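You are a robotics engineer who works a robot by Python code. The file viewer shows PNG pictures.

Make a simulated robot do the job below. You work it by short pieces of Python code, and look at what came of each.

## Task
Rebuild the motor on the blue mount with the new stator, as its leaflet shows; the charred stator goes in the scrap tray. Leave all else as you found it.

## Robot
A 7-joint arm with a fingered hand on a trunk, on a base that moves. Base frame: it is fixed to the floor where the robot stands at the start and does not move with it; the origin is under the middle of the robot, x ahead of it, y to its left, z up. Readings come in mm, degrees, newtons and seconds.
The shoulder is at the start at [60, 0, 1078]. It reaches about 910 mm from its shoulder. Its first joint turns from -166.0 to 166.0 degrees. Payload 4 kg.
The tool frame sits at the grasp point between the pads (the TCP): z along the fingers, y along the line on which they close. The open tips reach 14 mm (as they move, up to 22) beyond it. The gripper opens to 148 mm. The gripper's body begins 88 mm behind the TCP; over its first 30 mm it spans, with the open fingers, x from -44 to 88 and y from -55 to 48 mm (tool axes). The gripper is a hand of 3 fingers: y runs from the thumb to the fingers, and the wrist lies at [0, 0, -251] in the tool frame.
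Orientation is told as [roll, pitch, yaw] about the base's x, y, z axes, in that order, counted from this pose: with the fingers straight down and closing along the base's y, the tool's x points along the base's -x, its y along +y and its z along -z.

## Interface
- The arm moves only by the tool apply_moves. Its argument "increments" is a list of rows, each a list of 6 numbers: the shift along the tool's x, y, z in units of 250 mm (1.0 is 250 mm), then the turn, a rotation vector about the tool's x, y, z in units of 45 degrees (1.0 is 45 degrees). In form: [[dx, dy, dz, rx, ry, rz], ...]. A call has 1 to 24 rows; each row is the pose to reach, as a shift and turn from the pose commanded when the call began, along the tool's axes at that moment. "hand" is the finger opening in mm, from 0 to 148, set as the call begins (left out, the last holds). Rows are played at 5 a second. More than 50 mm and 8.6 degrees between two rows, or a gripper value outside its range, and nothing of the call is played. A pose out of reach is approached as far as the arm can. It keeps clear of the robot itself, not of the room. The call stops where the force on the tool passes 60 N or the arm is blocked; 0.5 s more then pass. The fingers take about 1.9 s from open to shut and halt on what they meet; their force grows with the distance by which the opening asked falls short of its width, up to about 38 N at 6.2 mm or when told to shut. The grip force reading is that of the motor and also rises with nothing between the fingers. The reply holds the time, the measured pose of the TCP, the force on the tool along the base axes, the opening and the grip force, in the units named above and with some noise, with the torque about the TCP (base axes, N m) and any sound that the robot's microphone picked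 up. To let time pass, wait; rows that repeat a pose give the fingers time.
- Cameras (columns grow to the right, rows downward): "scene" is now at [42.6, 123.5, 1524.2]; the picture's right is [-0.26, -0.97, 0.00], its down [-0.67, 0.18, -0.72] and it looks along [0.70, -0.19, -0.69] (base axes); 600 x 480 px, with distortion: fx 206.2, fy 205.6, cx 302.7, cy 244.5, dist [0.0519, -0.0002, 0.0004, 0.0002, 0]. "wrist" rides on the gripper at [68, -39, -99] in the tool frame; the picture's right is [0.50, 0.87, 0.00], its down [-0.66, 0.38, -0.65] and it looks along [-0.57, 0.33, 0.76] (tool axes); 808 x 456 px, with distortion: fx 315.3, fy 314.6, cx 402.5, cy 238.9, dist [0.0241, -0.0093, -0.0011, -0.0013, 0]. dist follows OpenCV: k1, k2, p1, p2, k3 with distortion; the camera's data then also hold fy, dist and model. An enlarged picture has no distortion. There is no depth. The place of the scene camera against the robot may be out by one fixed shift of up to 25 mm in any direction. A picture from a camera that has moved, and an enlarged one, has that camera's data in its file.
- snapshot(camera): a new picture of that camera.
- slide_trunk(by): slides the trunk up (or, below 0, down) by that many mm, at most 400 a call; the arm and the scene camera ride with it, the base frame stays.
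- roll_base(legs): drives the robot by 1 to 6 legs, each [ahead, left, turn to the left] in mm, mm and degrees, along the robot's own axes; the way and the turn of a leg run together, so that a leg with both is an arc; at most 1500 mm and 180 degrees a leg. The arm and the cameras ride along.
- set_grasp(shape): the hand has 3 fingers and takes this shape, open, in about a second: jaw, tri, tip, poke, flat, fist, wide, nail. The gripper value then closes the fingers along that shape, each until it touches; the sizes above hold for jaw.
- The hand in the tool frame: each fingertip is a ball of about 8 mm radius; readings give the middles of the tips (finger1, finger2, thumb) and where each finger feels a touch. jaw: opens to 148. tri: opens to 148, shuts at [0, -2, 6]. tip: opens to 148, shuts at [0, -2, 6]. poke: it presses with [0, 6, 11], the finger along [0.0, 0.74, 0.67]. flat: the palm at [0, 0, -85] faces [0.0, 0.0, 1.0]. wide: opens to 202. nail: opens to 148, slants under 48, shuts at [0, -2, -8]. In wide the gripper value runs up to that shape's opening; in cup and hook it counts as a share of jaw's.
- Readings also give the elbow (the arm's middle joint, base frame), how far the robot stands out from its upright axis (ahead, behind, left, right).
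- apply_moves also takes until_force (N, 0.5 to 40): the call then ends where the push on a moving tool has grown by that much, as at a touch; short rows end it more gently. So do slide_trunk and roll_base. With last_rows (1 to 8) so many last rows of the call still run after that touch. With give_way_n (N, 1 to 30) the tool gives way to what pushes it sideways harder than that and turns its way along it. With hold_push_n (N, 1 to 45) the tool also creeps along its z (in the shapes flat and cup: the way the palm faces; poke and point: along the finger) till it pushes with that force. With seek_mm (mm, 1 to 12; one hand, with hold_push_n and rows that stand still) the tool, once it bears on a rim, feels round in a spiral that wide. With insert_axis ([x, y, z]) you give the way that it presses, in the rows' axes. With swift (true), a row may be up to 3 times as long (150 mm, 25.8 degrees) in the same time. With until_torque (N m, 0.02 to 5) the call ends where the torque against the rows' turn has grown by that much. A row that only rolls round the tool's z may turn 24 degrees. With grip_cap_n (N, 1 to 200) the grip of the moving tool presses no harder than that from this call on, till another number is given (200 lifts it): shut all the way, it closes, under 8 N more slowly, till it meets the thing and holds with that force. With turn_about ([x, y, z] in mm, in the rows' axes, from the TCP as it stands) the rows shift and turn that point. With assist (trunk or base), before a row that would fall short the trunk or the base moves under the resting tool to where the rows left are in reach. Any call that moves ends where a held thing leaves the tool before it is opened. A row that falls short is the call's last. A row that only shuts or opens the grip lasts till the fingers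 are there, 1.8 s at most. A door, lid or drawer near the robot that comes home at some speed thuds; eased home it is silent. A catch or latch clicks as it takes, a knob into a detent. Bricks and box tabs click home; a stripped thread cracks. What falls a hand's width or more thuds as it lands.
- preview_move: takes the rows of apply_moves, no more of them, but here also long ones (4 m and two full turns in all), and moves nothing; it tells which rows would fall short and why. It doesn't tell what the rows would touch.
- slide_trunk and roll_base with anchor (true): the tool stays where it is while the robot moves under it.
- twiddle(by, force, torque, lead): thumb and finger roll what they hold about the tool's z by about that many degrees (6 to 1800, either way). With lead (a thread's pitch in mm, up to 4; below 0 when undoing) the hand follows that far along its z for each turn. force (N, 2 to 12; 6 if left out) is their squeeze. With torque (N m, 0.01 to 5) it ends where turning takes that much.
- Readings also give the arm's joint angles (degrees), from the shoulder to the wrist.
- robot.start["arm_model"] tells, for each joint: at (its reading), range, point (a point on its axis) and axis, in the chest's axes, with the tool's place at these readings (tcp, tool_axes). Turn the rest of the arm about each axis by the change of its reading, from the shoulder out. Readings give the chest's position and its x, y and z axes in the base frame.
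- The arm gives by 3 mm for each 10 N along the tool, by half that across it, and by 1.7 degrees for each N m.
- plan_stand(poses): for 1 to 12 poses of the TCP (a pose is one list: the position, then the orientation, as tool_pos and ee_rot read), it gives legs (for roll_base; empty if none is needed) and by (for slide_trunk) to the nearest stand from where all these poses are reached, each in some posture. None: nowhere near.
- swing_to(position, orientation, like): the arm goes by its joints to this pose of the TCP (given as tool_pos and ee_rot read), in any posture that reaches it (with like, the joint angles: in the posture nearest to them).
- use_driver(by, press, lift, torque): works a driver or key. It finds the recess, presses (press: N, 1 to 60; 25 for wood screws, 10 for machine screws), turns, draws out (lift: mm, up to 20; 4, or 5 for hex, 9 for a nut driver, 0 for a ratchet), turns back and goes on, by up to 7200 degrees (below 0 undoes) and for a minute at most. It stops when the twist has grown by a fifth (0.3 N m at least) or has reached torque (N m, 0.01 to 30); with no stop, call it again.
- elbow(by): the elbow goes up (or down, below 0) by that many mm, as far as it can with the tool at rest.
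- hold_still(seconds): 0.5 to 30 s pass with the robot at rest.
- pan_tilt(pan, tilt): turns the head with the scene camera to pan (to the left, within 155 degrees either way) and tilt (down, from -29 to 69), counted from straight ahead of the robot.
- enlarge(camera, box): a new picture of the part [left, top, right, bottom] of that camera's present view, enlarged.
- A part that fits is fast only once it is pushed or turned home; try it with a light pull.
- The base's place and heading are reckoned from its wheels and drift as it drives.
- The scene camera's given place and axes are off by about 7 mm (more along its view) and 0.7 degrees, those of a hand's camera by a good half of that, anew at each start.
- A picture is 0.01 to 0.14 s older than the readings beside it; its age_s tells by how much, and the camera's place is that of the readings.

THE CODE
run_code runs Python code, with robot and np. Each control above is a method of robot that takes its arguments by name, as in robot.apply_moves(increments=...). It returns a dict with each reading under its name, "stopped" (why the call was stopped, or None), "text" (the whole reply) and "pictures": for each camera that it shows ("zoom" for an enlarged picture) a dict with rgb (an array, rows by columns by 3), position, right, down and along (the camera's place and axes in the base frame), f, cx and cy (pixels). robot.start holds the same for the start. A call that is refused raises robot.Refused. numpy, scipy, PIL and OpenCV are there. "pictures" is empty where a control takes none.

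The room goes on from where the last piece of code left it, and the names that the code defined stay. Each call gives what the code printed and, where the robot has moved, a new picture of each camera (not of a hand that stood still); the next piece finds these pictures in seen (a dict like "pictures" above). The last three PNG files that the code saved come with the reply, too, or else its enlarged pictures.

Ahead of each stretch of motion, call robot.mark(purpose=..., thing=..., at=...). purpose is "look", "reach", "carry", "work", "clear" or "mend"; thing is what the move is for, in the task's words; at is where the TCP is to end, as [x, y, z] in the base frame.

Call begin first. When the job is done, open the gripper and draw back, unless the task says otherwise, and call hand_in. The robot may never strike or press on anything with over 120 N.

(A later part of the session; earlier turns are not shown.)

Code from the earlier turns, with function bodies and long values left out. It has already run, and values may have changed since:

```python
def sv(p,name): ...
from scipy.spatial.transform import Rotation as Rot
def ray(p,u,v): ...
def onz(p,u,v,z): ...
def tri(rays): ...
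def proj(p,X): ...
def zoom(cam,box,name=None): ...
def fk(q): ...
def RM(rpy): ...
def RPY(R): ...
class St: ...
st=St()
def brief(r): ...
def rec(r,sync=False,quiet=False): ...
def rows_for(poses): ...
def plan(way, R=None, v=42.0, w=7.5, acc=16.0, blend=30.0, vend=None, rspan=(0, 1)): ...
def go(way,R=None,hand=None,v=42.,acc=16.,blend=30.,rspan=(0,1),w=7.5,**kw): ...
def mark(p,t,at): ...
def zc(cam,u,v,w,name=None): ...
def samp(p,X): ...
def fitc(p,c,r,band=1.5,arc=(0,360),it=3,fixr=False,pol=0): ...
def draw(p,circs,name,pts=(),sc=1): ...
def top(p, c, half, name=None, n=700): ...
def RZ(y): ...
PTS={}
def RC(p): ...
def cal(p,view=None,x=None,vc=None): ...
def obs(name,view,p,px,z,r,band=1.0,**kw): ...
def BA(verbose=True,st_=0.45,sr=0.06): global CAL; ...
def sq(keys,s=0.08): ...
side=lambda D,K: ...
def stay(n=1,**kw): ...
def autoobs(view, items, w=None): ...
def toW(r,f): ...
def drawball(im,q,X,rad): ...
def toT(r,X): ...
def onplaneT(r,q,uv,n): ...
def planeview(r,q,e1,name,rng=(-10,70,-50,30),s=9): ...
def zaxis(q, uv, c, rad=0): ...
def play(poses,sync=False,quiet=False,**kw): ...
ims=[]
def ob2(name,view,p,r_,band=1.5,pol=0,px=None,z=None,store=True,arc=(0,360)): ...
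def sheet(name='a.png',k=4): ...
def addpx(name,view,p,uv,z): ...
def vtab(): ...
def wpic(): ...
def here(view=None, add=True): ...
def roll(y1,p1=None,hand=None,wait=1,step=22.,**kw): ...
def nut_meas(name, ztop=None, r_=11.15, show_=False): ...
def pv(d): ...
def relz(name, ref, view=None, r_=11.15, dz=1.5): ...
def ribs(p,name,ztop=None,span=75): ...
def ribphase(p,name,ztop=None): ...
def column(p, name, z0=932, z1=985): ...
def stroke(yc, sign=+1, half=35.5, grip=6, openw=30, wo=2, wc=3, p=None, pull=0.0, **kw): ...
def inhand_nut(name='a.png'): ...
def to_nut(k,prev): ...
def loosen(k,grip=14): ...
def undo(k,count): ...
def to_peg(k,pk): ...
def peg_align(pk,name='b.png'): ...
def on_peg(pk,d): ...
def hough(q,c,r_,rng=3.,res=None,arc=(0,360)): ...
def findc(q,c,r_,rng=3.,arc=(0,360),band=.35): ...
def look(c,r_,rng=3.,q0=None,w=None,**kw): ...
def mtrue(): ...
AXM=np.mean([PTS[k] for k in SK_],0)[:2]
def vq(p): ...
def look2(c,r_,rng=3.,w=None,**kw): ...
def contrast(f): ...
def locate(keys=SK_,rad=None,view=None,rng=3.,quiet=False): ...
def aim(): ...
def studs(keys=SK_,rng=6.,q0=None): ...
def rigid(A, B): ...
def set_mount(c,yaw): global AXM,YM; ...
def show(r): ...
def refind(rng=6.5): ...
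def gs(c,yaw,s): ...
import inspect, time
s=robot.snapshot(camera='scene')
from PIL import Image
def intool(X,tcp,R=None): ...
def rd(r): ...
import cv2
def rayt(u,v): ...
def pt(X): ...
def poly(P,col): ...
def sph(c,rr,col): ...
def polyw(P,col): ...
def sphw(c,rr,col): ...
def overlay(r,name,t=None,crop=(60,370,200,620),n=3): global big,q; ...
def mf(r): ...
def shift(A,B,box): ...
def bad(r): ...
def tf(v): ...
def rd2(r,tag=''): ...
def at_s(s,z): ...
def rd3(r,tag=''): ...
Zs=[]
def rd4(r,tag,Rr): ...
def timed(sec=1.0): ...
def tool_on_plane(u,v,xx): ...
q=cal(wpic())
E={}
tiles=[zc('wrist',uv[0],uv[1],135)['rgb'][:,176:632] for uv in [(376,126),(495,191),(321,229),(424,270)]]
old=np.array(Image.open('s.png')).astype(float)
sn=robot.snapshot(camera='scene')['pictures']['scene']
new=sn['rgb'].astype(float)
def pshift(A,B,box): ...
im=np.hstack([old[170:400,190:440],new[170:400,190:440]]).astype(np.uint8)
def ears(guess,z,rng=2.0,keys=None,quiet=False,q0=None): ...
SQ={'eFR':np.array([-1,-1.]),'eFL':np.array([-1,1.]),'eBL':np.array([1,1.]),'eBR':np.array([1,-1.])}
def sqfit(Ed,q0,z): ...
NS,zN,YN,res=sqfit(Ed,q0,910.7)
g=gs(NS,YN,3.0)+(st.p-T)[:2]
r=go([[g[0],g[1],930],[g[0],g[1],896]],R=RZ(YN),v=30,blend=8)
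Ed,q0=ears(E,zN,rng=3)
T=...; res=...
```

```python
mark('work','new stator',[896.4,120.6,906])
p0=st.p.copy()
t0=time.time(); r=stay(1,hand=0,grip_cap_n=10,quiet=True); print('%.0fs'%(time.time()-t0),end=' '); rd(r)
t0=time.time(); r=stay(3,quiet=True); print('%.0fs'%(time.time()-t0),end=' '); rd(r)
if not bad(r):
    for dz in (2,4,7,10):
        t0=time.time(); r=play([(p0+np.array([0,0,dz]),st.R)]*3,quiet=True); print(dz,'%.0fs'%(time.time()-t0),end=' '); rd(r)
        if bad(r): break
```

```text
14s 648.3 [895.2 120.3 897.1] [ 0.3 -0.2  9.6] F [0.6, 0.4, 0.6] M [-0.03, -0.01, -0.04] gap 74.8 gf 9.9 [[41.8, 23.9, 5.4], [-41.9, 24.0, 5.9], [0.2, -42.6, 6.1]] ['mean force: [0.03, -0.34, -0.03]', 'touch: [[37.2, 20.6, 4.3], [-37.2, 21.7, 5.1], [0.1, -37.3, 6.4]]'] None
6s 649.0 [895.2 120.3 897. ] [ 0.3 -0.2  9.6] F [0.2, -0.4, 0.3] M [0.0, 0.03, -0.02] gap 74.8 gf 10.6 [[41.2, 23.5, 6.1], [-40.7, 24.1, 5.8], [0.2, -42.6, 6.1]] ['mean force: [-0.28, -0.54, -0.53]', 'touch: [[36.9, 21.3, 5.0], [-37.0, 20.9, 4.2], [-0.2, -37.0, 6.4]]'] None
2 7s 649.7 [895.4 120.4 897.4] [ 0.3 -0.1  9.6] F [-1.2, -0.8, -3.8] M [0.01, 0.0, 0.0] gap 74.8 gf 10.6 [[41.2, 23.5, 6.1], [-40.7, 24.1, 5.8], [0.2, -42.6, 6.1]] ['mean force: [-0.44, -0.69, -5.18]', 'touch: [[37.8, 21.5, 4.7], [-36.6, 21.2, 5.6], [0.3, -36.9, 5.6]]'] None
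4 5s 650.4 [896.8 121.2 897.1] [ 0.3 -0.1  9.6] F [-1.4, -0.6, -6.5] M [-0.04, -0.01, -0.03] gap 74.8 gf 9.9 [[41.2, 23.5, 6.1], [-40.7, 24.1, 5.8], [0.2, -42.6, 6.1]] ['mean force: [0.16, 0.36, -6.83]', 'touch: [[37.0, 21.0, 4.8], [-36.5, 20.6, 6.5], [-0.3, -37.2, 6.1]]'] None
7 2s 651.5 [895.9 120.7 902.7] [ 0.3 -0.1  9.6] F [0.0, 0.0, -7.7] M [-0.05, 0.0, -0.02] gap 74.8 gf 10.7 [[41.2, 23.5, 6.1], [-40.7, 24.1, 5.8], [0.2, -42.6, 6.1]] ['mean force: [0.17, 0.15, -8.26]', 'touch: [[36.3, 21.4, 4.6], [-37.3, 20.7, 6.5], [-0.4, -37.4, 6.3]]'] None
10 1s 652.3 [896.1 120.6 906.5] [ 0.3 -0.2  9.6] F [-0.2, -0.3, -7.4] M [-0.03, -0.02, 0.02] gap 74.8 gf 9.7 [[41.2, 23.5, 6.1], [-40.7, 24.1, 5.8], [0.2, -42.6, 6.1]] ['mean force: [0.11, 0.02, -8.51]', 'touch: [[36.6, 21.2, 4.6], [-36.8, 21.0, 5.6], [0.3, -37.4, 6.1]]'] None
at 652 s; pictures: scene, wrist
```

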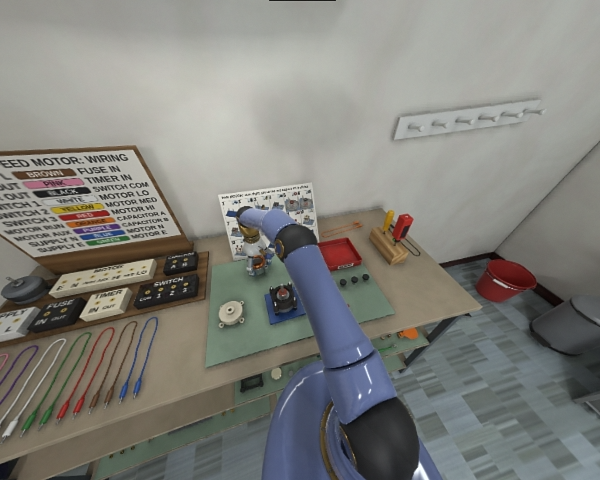

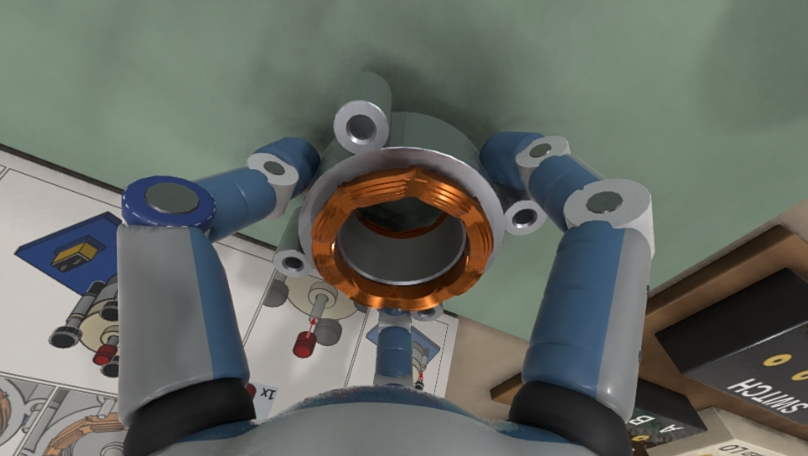

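```python
print(st.p)
sn=robot.snapshot(camera='scene')['pictures']['scene']
for nm,uv in {'mat FL':(206,366),'mat BL':(212,266),'cable tip':(135,398),'cable top':(157,318),'board FR':(204,299),'table edge':(190,398),'cover':(232,312),'spot':(180,350),'mount':(284,298),'mat FR':(395,314)}.items():
    print(nm,np.round(onz(sn,uv[0],uv[1],864 if nm not in('cover','mount') else (895 if nm=='cover' else 945)),0))
c=zc('scene',190,335,170,'c.png')
```

```text
[896.43 120.59 906.  ]
mat FL [527. 261. 864.]
mat BL [936. 335. 864.]
cable tip [472. 432. 864.]
cable top [706. 473. 864.]
board FR [766. 328. 864.]
table edge [452. 284. 864.]
cover [681. 202. 895.]
spot [584. 355. 864.]
mount [688.  13. 945.]
mat FR [ 634. -390.  864.]
at 652 s; pictures: c.png
```

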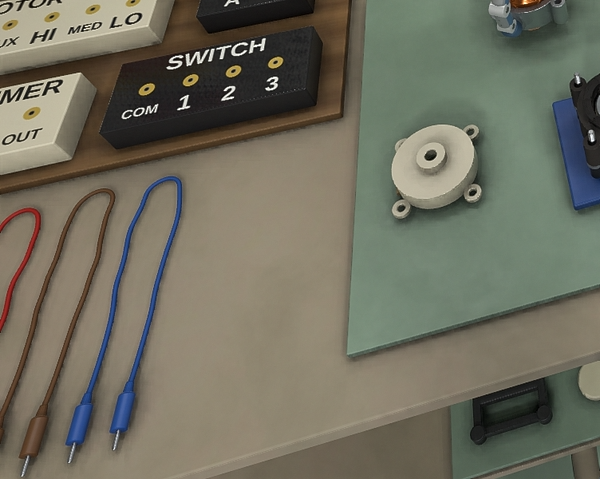

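```python
PARK=np.array([625.,370.])
mark('carry','new stator',[PARK[0],PARK[1],891])
r=go([[896.4,120.6,970],[PARK[0],PARK[1],970],[PARK[0],PARK[1],902]],v=42,blend=45); rd(r)
Image.fromarray(wpic()['rgb']).save('a.png')
```

```text
t=656.0 pos=[624.2, 371.7, 902.6] rot=[0.2, -0.2, 9.6] F=[0.6, -0.3, -7.7] M=[-0.03, 0.04, 0.01] gap=74.8 gf=9.6 cmd [625. 370. 902.]
   > touch: [[37.3, 21.2, 4.8], [-36.7, 22.5, 5.0], [0.7, -37.2, 5.5]]
656.0 [624.2 371.7 902.6] [ 0.2 -0.2  9.6] F [0.6, -0.3, -7.7] M [-0.03, 0.04, 0.01] gap 74.8 gf 9.6 [[41.2, 23.5, 6.1], [-40.7, 24.1, 5.8], [0.2, -42.6, 6.1]] ['touch: [[37.3, 21.2, 4.8], [-36.7, 22.5, 5.0], [0.7, -37.2, 5.5]]'] None
at 656 s; pictures: scene, wrist, a.png
```

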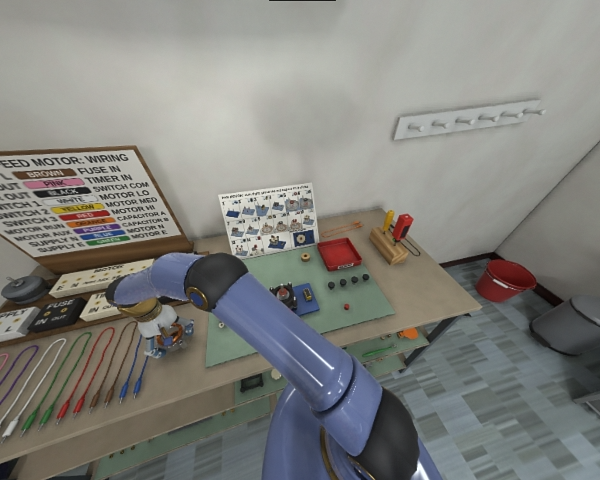

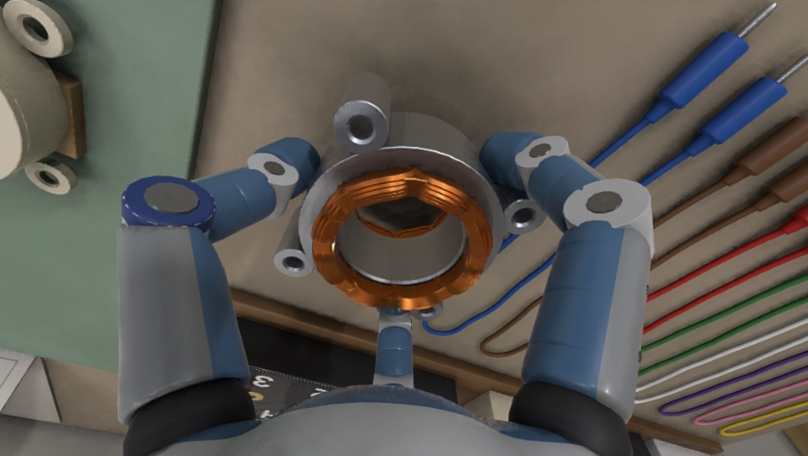

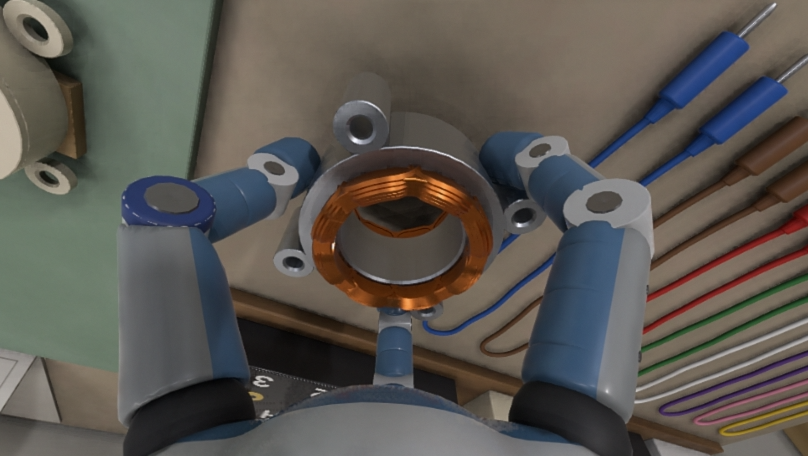

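```python
r=play([(np.array([PARK[0],PARK[1],z]),st.R) for z in (899,896.5,894,892,890,888,886,884)],until_force=6.5); rd(r)
PARKPOSE=(st.p.copy(),st.R.copy())
if r['stopped']:
    mark('clear','new stator',[PARK[0],PARK[1],960])
    r=stay(2,hand=106,quiet=True); rd(r)
    Ed,q0=ears({k:np.r_[PARK+np.array([-0.7,4.0])+47.65/np.sqrt(2)*(Rot.from_euler('z',9.5,degrees=True).as_matrix()[:2,:2]@SQ[k]),0] for k in SQ},st.p[2]+12.5,rng=3)
    if len(Ed)>=2:
        c_,z_,y_,res=sqfit(Ed,q0,st.p[2]+12.5); T=q0['position']-RM(st.last['ee_rot'])@mtrue()
        print(c_,z_,y_,res,'in tool',intool([c_[0],c_[1],z_],T,RM(r['ee_rot']))); NSPARK=(c_,z_,y_)
    g=gs(AXM,YM,4.0)
    mark('reach','charred stator',[g[0],g[1],924])
    r=go([[PARK[0],PARK[1],1035],[g[0],g[1],1035],[g[0],g[1],975]],R=RZ(YM),v=45,blend=40); rd(r)
    t=refind(5); ims.clear()
    print('axis in tool',intool([AXM[0],AXM[1],922],t,RM(r['ee_rot'])),YM,st.p)
    Image.fromarray(wpic()['rgb']).save('a.png')
```

```text
t=658.4 pos=[624.2, 369.8, 888.3] rot=[0.3, -0.2, 9.7] F=[-0.9, -1.4, -5.4] M=[0.04, 0.03, 0.02] gap=74.7 gf=9.9 cmd [625.  370.  888.3]
   > touch: [[37.2, 20.9, 6.4], [-36.9, 20.1, 5.7], [0.0, -36.7, 5.6]] | stopped in row 8: the force on the tool changed by as much as was asked; the commanded pose now lies on the row's line, as far along as the tool got
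658.4 [624.2 369.8 888.3] [ 0.3 -0.2  9.7] F [-0.9, -1.4, -5.4] M [0.04, 0.03, 0.02] gap 74.7 gf 9.9 [[41.2, 23.5, 6.1], [-41.8, 24.4, 6.3], [0.2, -42.6, 6.1]] ['touch: [[37.2, 20.9, 6.4], [-36.9, 20.1, 5.7], [0.0, -36.7, 5.6]]'] stopped in row 8: the force on the tool changed by as much as was asked; the commanded pose now lies on the row's line, as far along as the tool got
660.5 [624.  368.7 889. ] [ 0.3 -0.2  9.6] F [-0.6, 0.0, -0.2] M [0.03, 0.01, 0.0] gap 103.2 gf 0.1 [[53.3, 31.3, 6.1], [-53.5, 31.8, 5.7], [0.0, -60.4, 5.5]] ['mean force: [-0.07, 0.32, -0.41]'] None
  eFR [594.62 335.6  900.8 ] r 4.59 104 ct 53 True
  eFL [583.45 401.2  900.8 ] r 4.55 103 ct 41 True
  eBL [649.   412.29 900.8 ] r 4.55 106 ct 26 True
  eBR [660.12 346.73 900.8 ] r 4.57 113 ct 97 True
[622.66 374.68] 899.5395688277429 9.636612565460174 0.03962593092948547 in tool [  0.08   4.85 -12.13]
t=663.8 pos=[709.2, 13.6, 974.2] rot=[0.0, -0.2, 11.7] F=[-0.3, -0.1, -0.1] M=[0.0, 0.03, 0.01] gap=103.2 gf=0.1 cmd [710.52  13.83 975.  ]
663.8 [709.2  13.6 974.2] [ 0.  -0.2 11.7] F [-0.3, -0.1, -0.1] M [0.0, 0.03, 0.01] gap 103.2 gf 0.1 [[53.3, 31.3, 6.1], [-53.2, 30.8, 5.9], [0.0, -60.4, 5.5]] [] None
  sFR [679.35 -23.83 958.03] [-4.26 -1.71] r 1.97 89 ct 92 True
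  sFL [669.76  43.62 958.03] [-0.08 -0.23] r 1.95 120 ct 243 True
  sBL [735.2   57.29 958.03] [-0.61 -0.33] r 1.94 119 ct 38 True
  sBR [748.86  -8.14 958.03] [-0.71  0.22] r 1.95 118 ct 84 True
mount -0.6697497372705783 1.0126144166563438 [707.5   16.55] [2.28 1.61 0.   1.61]
 used ['sFL', 'sBL'] shift [-1.86 -1.24  0.97 -0.02  0.09 -0.14] cost 22.6 TCP [707.04  12.56 974.76] cmd [710.52  13.83 975.  ]
axis in tool [-1.08  3.81 52.76] 11.114879990986614 [710.52  13.83 975.  ]
at 664 s; pictures: scene, wrist, a.png
```

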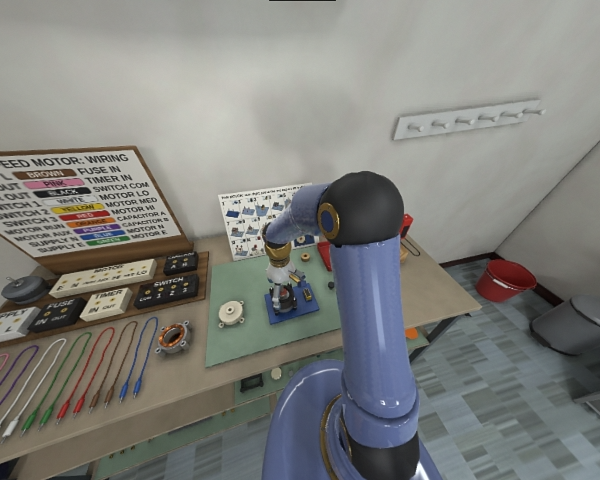

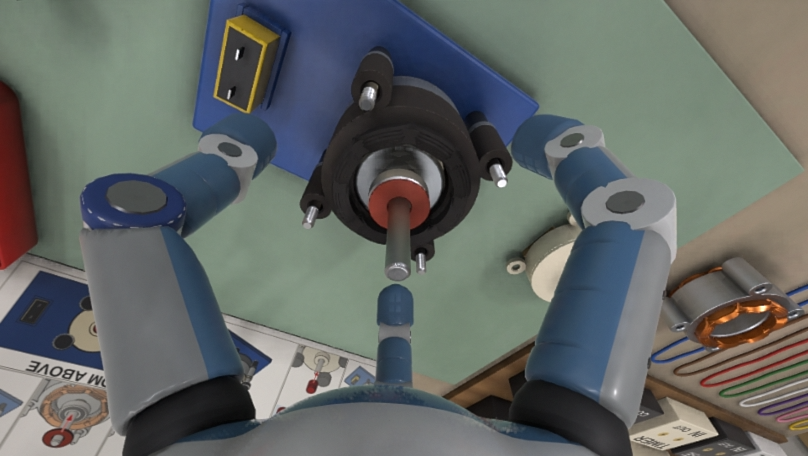

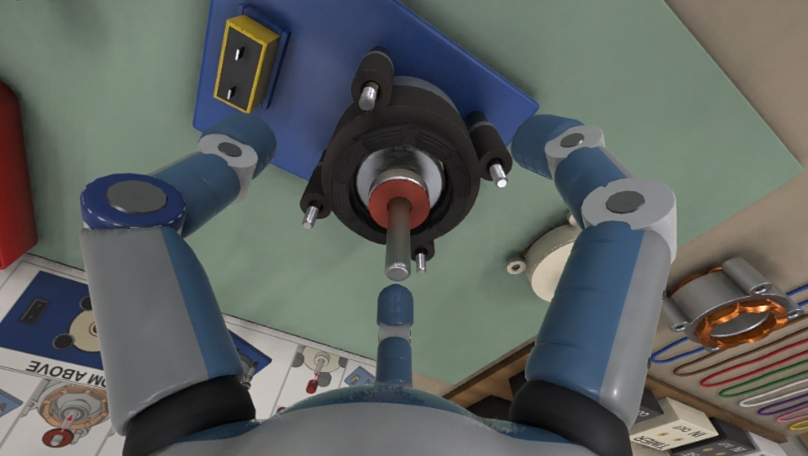

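```python
set_mount(np.array([709.5,17.7]),11.8)
t=refind(2); ims.clear()
print('axis in tool',intool([AXM[0],AXM[1],922],t,RM(r['ee_rot'])),YM,st.p)
g=gs(AXM,YM,3.6)+(st.p-t)[:2]
r=go([[g[0],g[1],962],[g[0],g[1],924.5]],R=RZ(YM),v=30,blend=6,rspan=(0,.4)); rd(r)
r=stay(1,quiet=True)
t=refind(3); ims.clear()
print('axis in tool',intool([AXM[0],AXM[1],922],t,RM(r['ee_rot'])),YM,st.p,t)
Image.fromarray(wpic()['rgb']).save('a.png')
```

```text
sFR [683.4  -21.81 958.03] [-0.01  0.37] r 1.94 120 ct 40 True
  sFL [669.75  43.61 958.03] [ 0.13 -0.18] r 1.95 120 ct 235 True
  sBL [735.2   57.29 958.03] [-0.39 -0.28] r 1.95 120 ct 33 True
  sBR [748.84  -8.15 958.03] [-0.53  0.25] r 1.94 119 ct 84 True
mount -0.010118436559383758 0.9919605594316271 [709.82  18.19] [0.01 0.02 0.01 0.01]
 used ['sFR', 'sFL', 'sBL', 'sBR'] shift [ 0.   -0.02  0.97  0.01 -0.    0.  ] cost 1.0 TCP [708.9   13.79 974.75] cmd [710.52  13.83 975.  ]
axis in tool [-1.61  4.11 52.76] 11.789881563440616 [710.52  13.83 975.  ]
t=665.0 pos=[711.7, 14.5, 925.2] rot=[0.0, -0.3, 11.7] F=[-0.5, -0.3, 0.2] M=[-0.03, -0.01, 0.03] gap=103.2 gf=0.1 cmd [712.18  14.7  924.5 ]
665.0 [711.7  14.5 925.2] [ 0.  -0.3 11.7] F [-0.5, -0.3, 0.2] M [-0.03, -0.01, 0.03] gap 103.2 gf 0.1 [[53.3, 31.3, 6.1], [-53.2, 30.8, 5.9], [0.0, -60.4, 5.5]] [] None
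  sFR [682.96 -21.36 958.03] [-0.76  0.32] r 2.03 109 ct 68 True
  sFL [669.07  44.84 958.03] [-0.88  0.56] r 1.97 120 ct 84 True
  sBL [735.28  58.61 958.03] [-0.64  0.56] r 1.97 120 ct 14 False
  sBR [749.01  -7.61 958.03] [-0.67  0.3 ] r 1.96 120 ct 29 True
mount -0.023213636255955003 1.0028682003118243 [708.88  18.42] [0.07 0.05 0.05]
 used ['sFR', 'sFL', 'sBR'] shift [-0.05 -0.02 -0.25 -0.01 -0.02 -0.  ] cost 0.6 TCP [710.62  15.62 924.66] cmd [712.18  14.7  924.5 ]
axis in tool [1.15 3.1  2.65] 11.766667927184661 [712.18  14.7  924.5 ] [710.62  15.62 924.66]
at 665 s; pictures: scene, wrist, a.png
```

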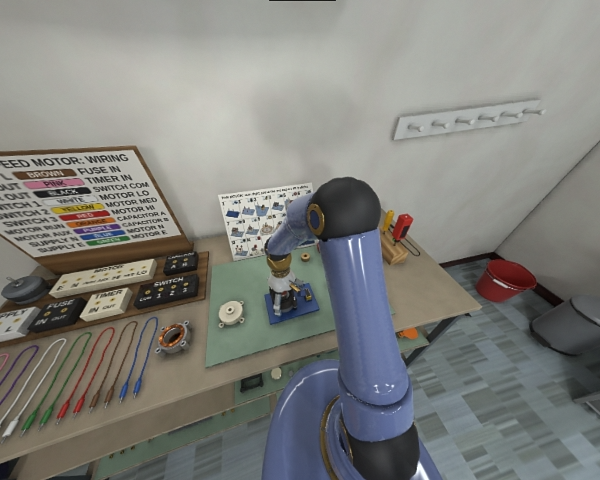

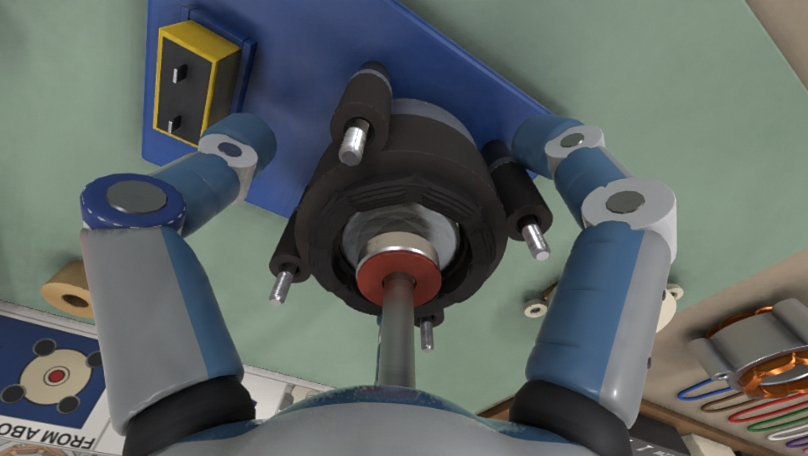

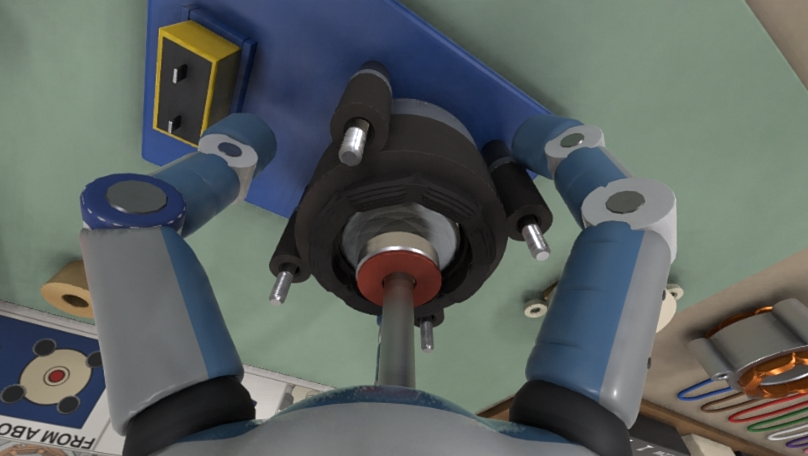

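```python
mark('work','charred stator',[711.2,13.9,940])
p0=st.p+np.array([-0.9,-0.9,0])
def T_(f):
    t0=time.time(); r=f(); print('%.0fs'%(time.time()-t0),end=' '); rd(r); return r
r=T_(lambda: play([(p0,st.R)]*6,hand=0,grip_cap_n=10,quiet=True))
ok=not bad(r)
if ok:
    r=T_(lambda: stay(3,quiet=True)); ok=not bad(r)
if ok:
    for dz in (3,6,10,16):
        r=T_(lambda: play([(p0+np.array([0,0,dz]),st.R)]*3,quiet=True))
        if bad(r): ok=False; break
if not ok:
    r=stay(2,hand=104,quiet=True); rd(r)
```

```text
14s 667.0 [709.9  12.7 924.9] [ 0.2 -0.2 11.7] F [-4.8, -0.2, 7.9] M [0.07, 0.28, -0.33] gap 74.5 gf 0.0 [[38.8, 22.8, 5.9], [-40.4, 23.9, 6.2], [0.3, -44.8, 6.1]] ['mean force: [-0.36, 0.15, 1.39]'] None
27s 668.1 [708.5  13.5 924.4] [-0.1  0.1 11.7] F [-3.2, -1.7, 2.0] M [0.01, -0.08, -0.08] gap 69.6 gf 0.1 [[36.4, 19.0, 6.8], [-45.9, 25.6, 6.0], [-0.2, -39.9, 6.1]] ['mean force: [-6.08, -2.71, 5.52]', 'touch: [[32.5, 17.6, 5.9], [-42.7, 24.8, 6.1], -]'] None
669.7 [708.7  13.7 924.1] [-0.1  0.  11.7] F [0.0, -0.4, 0.2] M [0.01, 0.03, 0.02] gap 102.2 gf 0.1 [[52.7, 29.5, 6.3], [-51.9, 30.1, 6.4], [0.0, -59.9, 6.1]] ['mean force: [-0.18, -0.53, 1.04]'] None
at 670 s; pictures: scene, wrist
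```

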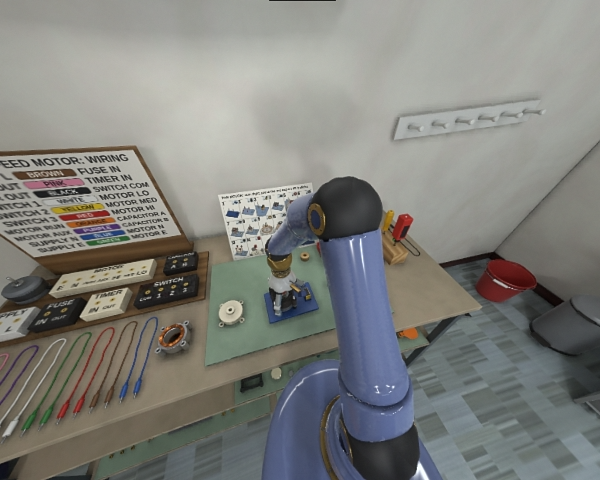

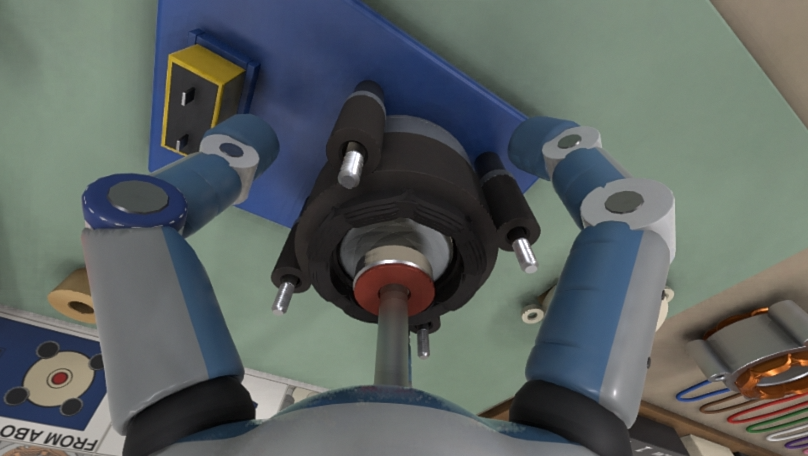

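```python
B={'plate edge':(0,70,110,140),'thumb mid':(20,130,100,225),'thumb cap':(160,62,222,100),'thumb tip':(140,2,240,40),'stator edge':(245,0,290,40),'winding':(290,20,400,130),'rotor':(335,100,400,220)}
Zf=[z.astype(float) for z in Zs]
for k,b in B.items():
    print('%12s'%k,[tuple(np.round(shift(Zf[0],Zf[i],b),2)) for i in range(1,6)])
print('px per mm about',315*404/190/105)
```

```text
plate edge [(np.float64(-0.16), np.float64(0.05)), (np.float64(0.08), np.float64(0.03)), (np.float64(0.15), np.float64(0.03)), (np.float64(0.27), np.float64(0.01)), (np.float64(0.39), np.float64(-0.01))]
   thumb mid [(np.float64(-0.0), np.float64(0.0)), (np.float64(0.11), np.float64(-0.01)), (np.float64(0.12), np.float64(0.0)), (np.float64(0.17), np.float64(0.01)), (np.float64(0.25), np.float64(0.01))]
   thumb cap [(np.float64(0.02), np.float64(0.01)), (np.float64(0.15), np.float64(0.05)), (np.float64(0.23), np.float64(0.1)), (np.float64(0.27), np.float64(0.11)), (np.float64(0.37), np.float64(0.15))]
   thumb tip [(np.float64(-0.04), np.float64(0.03)), (np.float64(0.23), np.float64(0.11)), (np.float64(0.19), np.float64(0.17)), (np.float64(0.2), np.float64(0.17)), (np.float64(0.63), np.float64(0.2))]
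 stator edge [(np.float64(0.2), np.float64(0.17)), (np.float64(0.3), np.float64(0.22)), (np.float64(0.22), np.float64(0.11)), (np.float64(0.17), np.float64(0.05)), (np.float64(0.47), np.float64(0.23))]
     winding [(np.float64(-0.22), np.float64(0.78)), (np.float64(0.19), np.float64(0.36)), (np.float64(0.04), np.float64(0.19)), (np.float64(0.13), np.float64(0.01)), (np.float64(0.67), np.float64(-0.21))]
       rotor [(np.float64(0.14), np.float64(0.57)), (np.float64(0.53), np.float64(0.33)), (np.float64(0.62), np.float64(0.19)), (np.float64(0.81), np.float64(0.05)), (np.float64(1.31), np.float64(-0.09))]
px per mm about 6.378947368421053
at 670 s; pictures: none, as the robot has not moved
```

```python
set_mount(AXM+np.array([4.5,2.0]),YM)
t=refind(4); t=refind(2); ims.clear()
print('axis in tool',intool([AXM[0],AXM[1],922],t,RM(r['ee_rot'])),YM,st.p,t,AXM)
pz=zc('wrist',395,275,200); 
Image.fromarray(np.clip((pz['rgb']/255)**0.7*255,0,255).astype(np.uint8)).save('a.png'); PZ=pz
b=zc('scene',262,228,90,'b.png')
c=zc('scene',288,295,70,'c.png')
```

```text
sFR [686.91 -19.63 958.03] [-0.35 -0.19] r 1.97 112 ct 64 True
  sFL [673.19  45.76 958.03] [-0.33 -0.77] r 1.94 120 ct 54 True
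  sBL [738.69  59.47 958.03] [-0.8 -0.8] r 1.95 119 ct 16 True
  sBR [752.43  -5.96 958.03] [-0.8  -0.26] r 1.95 120 ct 29 True
mount 0.06370867152190723 0.9925013285375256 [713.32  20.34] [0.05 0.04 0.03 0.04]
 used ['sFR', 'sFL', 'sBL', 'sBR'] shift [ 0.02 -0.02  0.56  0.02  0.02 -0.  ] cost 0.8 TCP [708.19  13.66 925.62] cmd [711.28  13.8  924.5 ]
  sFR [686.93 -19.63 958.03] [-0.32 -0.09] r 1.98 104 ct 60 True
  sFL [673.17  45.73 958.03] [-0.27 -0.68] r 1.94 120 ct 55 True
  sBL [738.68  59.48 958.03] [-0.71 -0.75] r 1.95 120 ct 16 True
  sBR [752.43  -5.96 958.03] [-0.78 -0.23] r 1.94 119 ct 27 True
mount 0.016759869202212 0.9924157108524837 [713.33  20.34] [0.06 0.05 0.03 0.04]
 used ['sFR', 'sFL', 'sBL', 'sBR'] shift [ 0.04 -0.04  0.56  0.02  0.02  0.01] cost 1.0 TCP [708.21  13.64 925.62] cmd [711.28  13.8  924.5 ]
axis in tool [-6.37  5.53  3.61] 11.847136467908781 [711.28  13.8  924.5 ] [708.21  13.64 925.62] [713.33  20.34]
at 670 s; pictures: a.png, b.png, c.png
```

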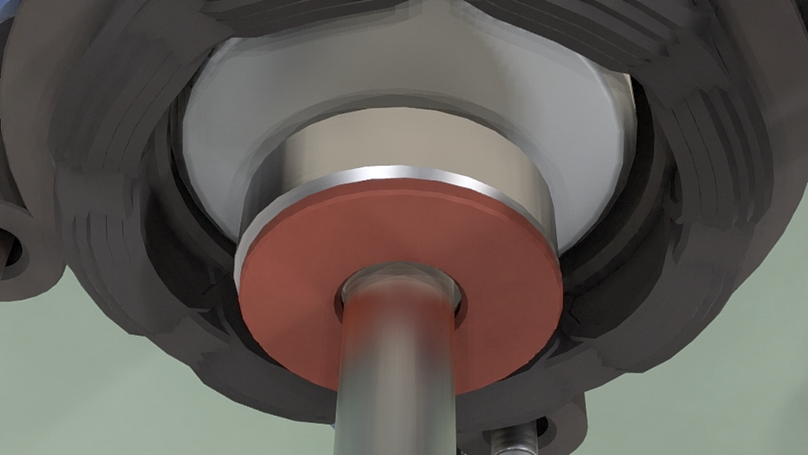

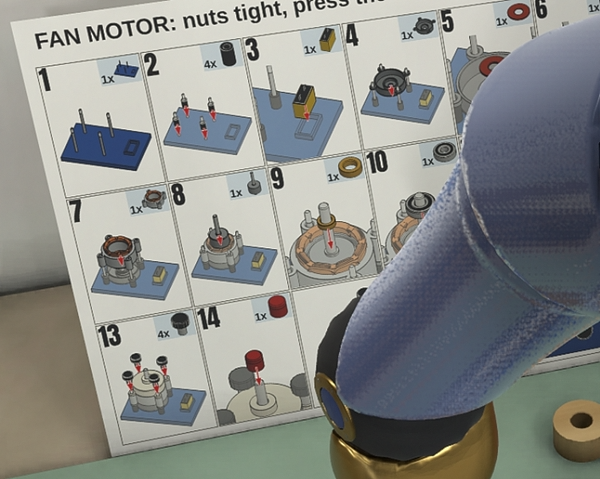

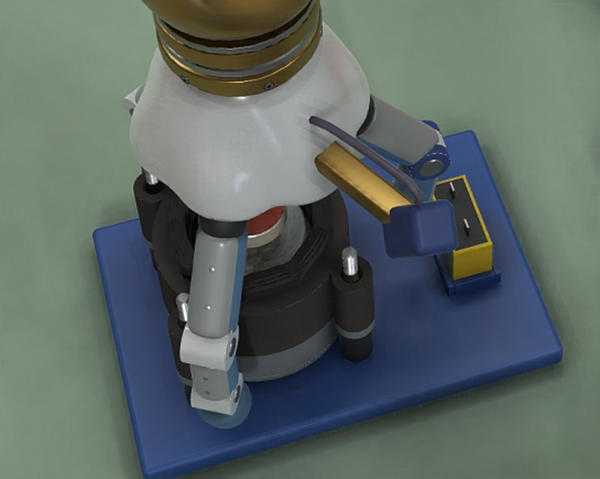

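```python
g=gs(AXM,YM,4.5)+np.array([1.6,-0.2])
mark('mend','charred stator',[g[0],g[1],915])
r=go([[g[0],g[1],922.0]],R=RZ(YM),v=20); rd(r)
r=T_(lambda: play([(np.array([g[0],g[1],z]),st.R) for z in np.arange(920.5,905,-1.5)],until_force=2.5,quiet=True))
print(st.p)
t=refind(3); ims.clear()
print('axis in tool',intool([AXM[0],AXM[1],908],t,RM(r['ee_rot'])),YM,st.p,t,AXM)
c=zc('scene',288,295,70,'c.png')
```

```text
t=670.7 pos=[715.3, 17.0, 922.0] rot=[-0.1, 0.1, 11.7] F=[0.4, -1.1, -1.2] M=[0.03, 0.04, -0.01] gap=102.3 gf=0.1 cmd [715.85  15.74 922.  ]
670.7 [715.3  17.  922. ] [-0.1  0.1 11.7] F [0.4, -1.1, -1.2] M [0.03, 0.04, -0.01] gap 102.3 gf 0.1 [[52.7, 29.5, 6.3], [-51.9, 30.1, 6.4], [0.0, -59.9, 6.1]] [] None
26s 673.4 [715.4  15.1 913.7] [ 0.  -0.3 12.3] F [1.9, 0.0, 14.0] M [0.03, 0.13, 0.02] gap 102.3 gf 0.0 [[52.7, 29.5, 6.3], [-51.9, 30.1, 6.4], [0.0, -59.9, 6.1]] [] None
[715.85  15.74 905.5 ]
  sFR [686.18 -20.34 958.03] [-1.09 -0.79] r 1.97 115 ct 77 True
  sFL [672.64  45.11 958.03] [-0.8  -1.29] r 1.91 104 ct 29 True
  sBL [738.12  58.81 958.03] [-1.26 -1.43] r 1.95 120 ct 16 True
  sBR [751.6   -6.75 958.03] [-1.62 -1.04] r 1.94 119 ct 21 True
mount -0.13455814385907738 0.9923331184637115 [712.61  19.64] [0.02 0.06 0.08 0.06]
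 used ['sFR', 'sFL', 'sBL', 'sBR'] shift [ 0.    0.03  0.49 -0.   -0.   -0.03] cost 0.8 TCP [714.21  15.39 913.99] cmd [715.85  15.74 905.5 ]
axis in tool [0.68 4.49 5.99] 11.712578324049703 [715.85  15.74 905.5 ] [714.21  15.39 913.99] [712.61  19.64]
at 676 s; pictures: scene, wrist, c.png
```

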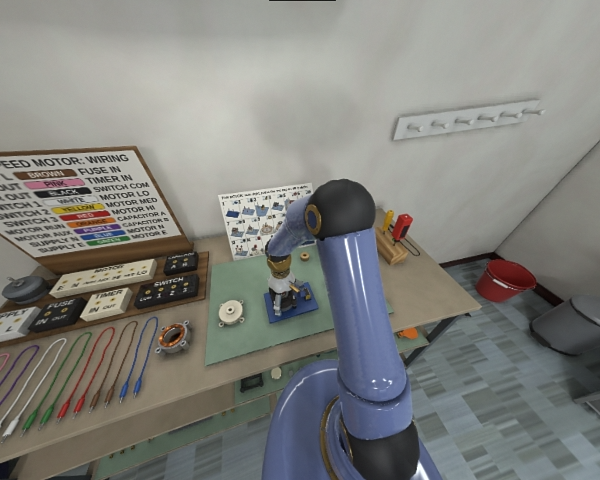

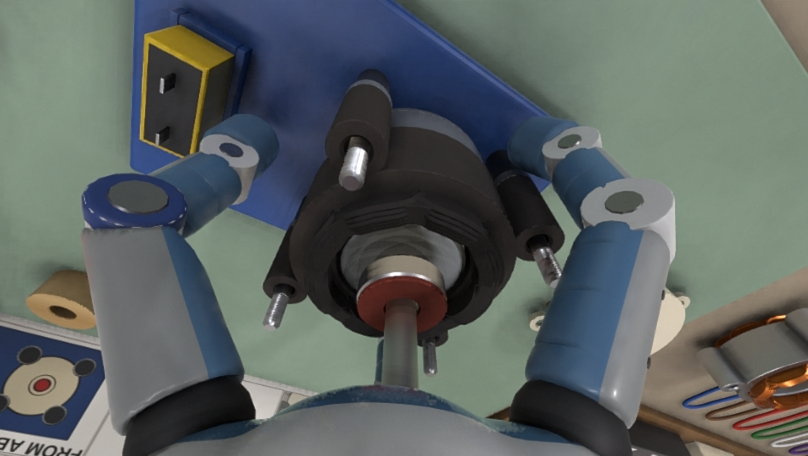

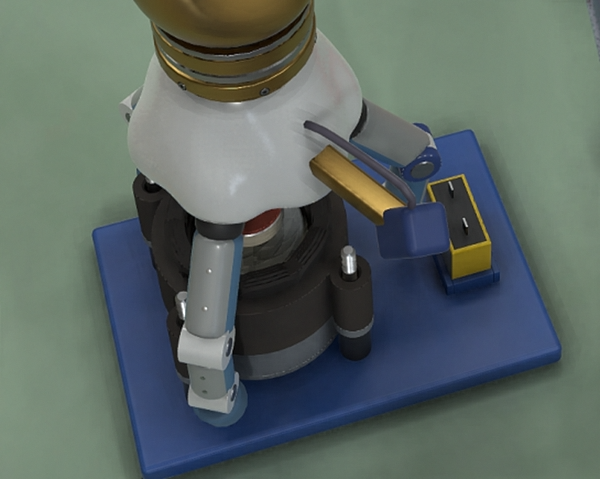

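```python
mark('reach','charred stator',[715.3,15.7,919])
r=play([(np.array([715.3,15.6,z]),st.R) for z in (913,918.5,918.5)],hand=91,quiet=True); rd(r)
t=refind(3); ims.clear()
print('axis in tool',intool([AXM[0],AXM[1],908],t,RM(r['ee_rot'])),YM,st.p,t,AXM,aim())
pv_=robot.preview_move(increments=rows_for([(st.p+np.array([0,0,dz]),st.R) for dz in (60,112,125)])); print(pv_['text'])
Image.fromarray(wpic()['rgb']).save('a.png')
```

```text
676.9 [716.3  15.3 916.1] [-0.1 -0.1 12.2] F [-0.2, -0.1, -0.3] M [0.01, -0.01, -0.02] gap 90.1 gf 0.0 [[44.4, 24.6, 5.6], [-43.9, 24.9, 5.5], [-0.4, -55.3, 5.6]] [] None
  sFR [687.75 -20.41 958.03] [ 1.29 -0.21] r 2.01 115 ct 79 True
  sFL [674.04  45.46 958.03] [ 1.26 -0.33] r 1.93 109 ct 15 True
  sBL [739.86  59.05 958.03] [ 1.1  -0.42] r 1.95 116 ct 15 True
  sBR [753.49  -6.82 958.03] [ 1.05 -0.3 ] r 1.95 119 ct 24 True
mount -0.014461311709326491 0.997504064053975 [713.94  19.46] [0.06 0.04 0.02 0.05]
 used ['sFR', 'sFL', 'sBL', 'sBR'] shift [-0.    0.04  0.09  0.01 -0.03 -0.01] cost 0.7 TCP [716.02  15.07 918.09] cmd [715.3  15.6 918.5]
axis in tool [ 1.12  4.75 10.08] 11.698117012340377 [715.3  15.6 918.5] [716.02  15.07 918.09] [713.94  19.46] [715.48  15.5  916.83]
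every row is in reach
fingertips at the last pose, as now bent (base frame): [[667.0, 30.0, 1036.0], [754.0, 49.0, 1036.0], [726.0, -39.0, 1036.0]]
at 677 s; pictures: scene, wrist, a.png
```

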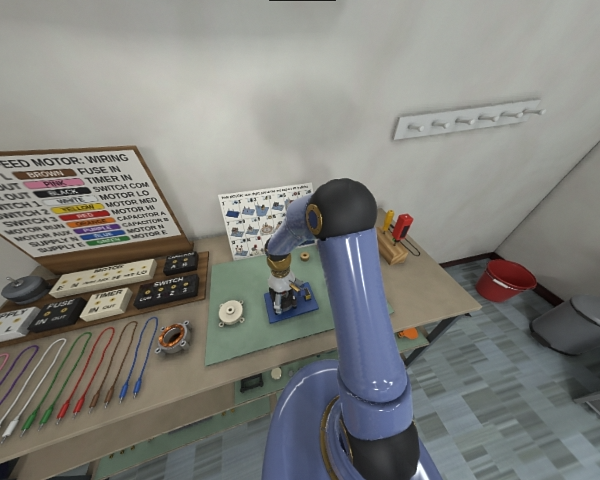

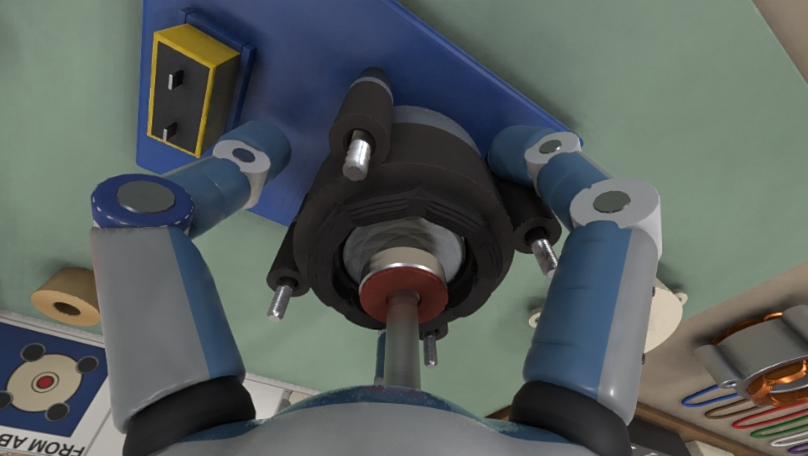

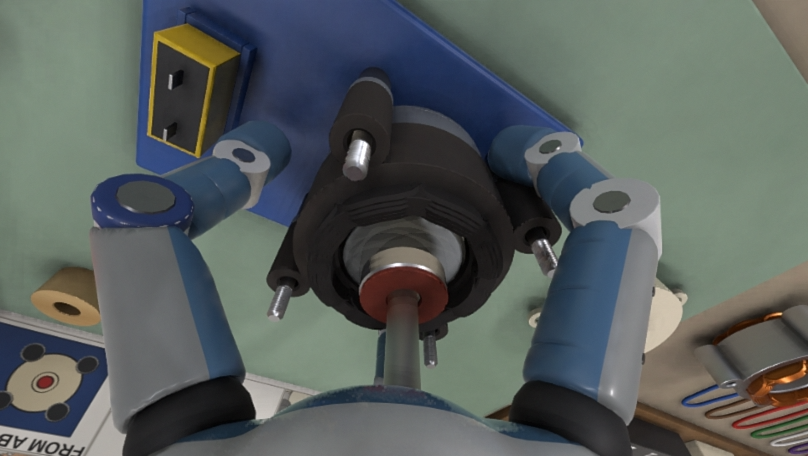

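```python
mark('carry','charred stator',[714.8,15.6,1045])
p0=st.p+np.array([-0.6,0.3,0])
P=[(p0+np.array([0,0,dz]),st.R) for dz in (0,0,0,0,0,0,60,112,126,126)]
r=T_(lambda: play(P,hand=62,grip_cap_n=12,swift=True,quiet=True))
print(r['text'][-400:])
c=zc('scene',288,280,90,'c.png')
```

```text
64s 679.8 [ 711.2   14.9 1046.5] [ 0.2  0.  12.1] F [0.5, -0.1, -8.7] M [-0.01, 0.03, 0.0] gap 67.3 gf 12.1 [[34.3, 19.0, 5.9], [-40.8, 25.3, 6.4], [0.3, -39.2, 6.2]] ['touch: [[33.7, 18.7, 5.8], [-38.5, 24.3, 5.9], [0.2, -37.8, 6.0]]'] None
-110.9, 1452.9]
joints allow a turn about the tool's z of: [260.0, -140.0]
trunk travel left (down, up): [-575.0, 15.0]
robot x, y, heading: [264.5, -143.2, 9.2]
stands out: [536.0, 324.0, 320.0, 296.0]
chest position: [264.7, -142.0, 1139.5]
chest axes: [[0.9864, 0.1642, -0.0003], [-0.1642, 0.9864, -0.0001], [0.0003, 0.0001, 1.0]]
head pan, tilt: [-15.0, 43.8]
stops so far: 2, the hardest at 76 N
at 680 s; pictures: scene, wrist, c.png
```

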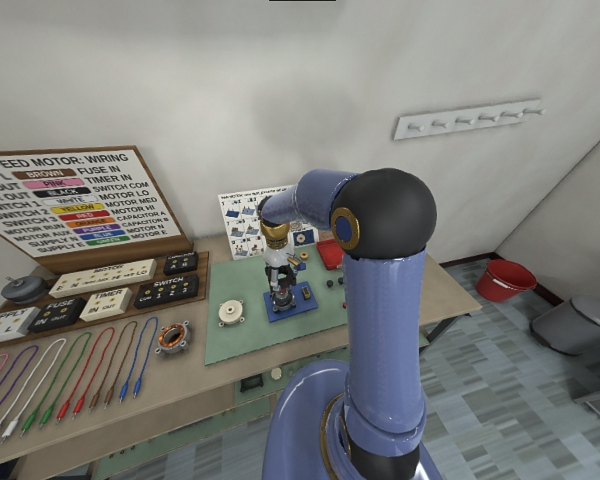

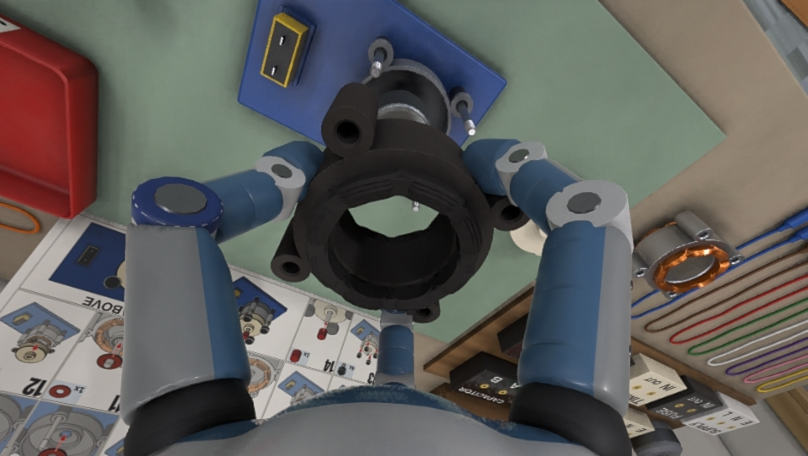

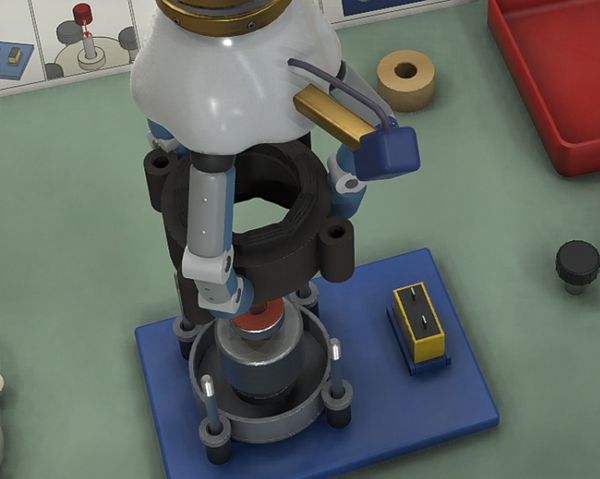

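```python
sn=robot.snapshot(camera='scene')['pictures']['scene']
mark('carry','charred stator',[942,-235,897])
r=T_(lambda: go([[790,-75,1046],[942,-236,1000],[942,-236,950]],v=40,blend=45,quiet=True))
q=cal(wpic())
Image.fromarray(wpic()['rgb']).save('a.png')
c=zc('scene',338,255,80,'c.png')
b=zc('scene',286,298,60,'b.png')
```

```text
4s 682.8 [ 943.8 -237.9  947.2] [ 0.2  0.  12.2] F [-0.3, -0.2, -8.3] M [0.02, 0.03, 0.0] gap 67.3 gf 12.2 [[34.3, 20.1, 6.1], [-40.4, 24.2, 6.5], [0.3, -39.2, 6.2]] ['touch: [[32.7, 17.5, 6.5], [-41.1, 22.6, 6.4], [0.4, -38.4, 5.7]]'] None
at 683 s; pictures: scene, wrist, a.png, c.png, b.png
```

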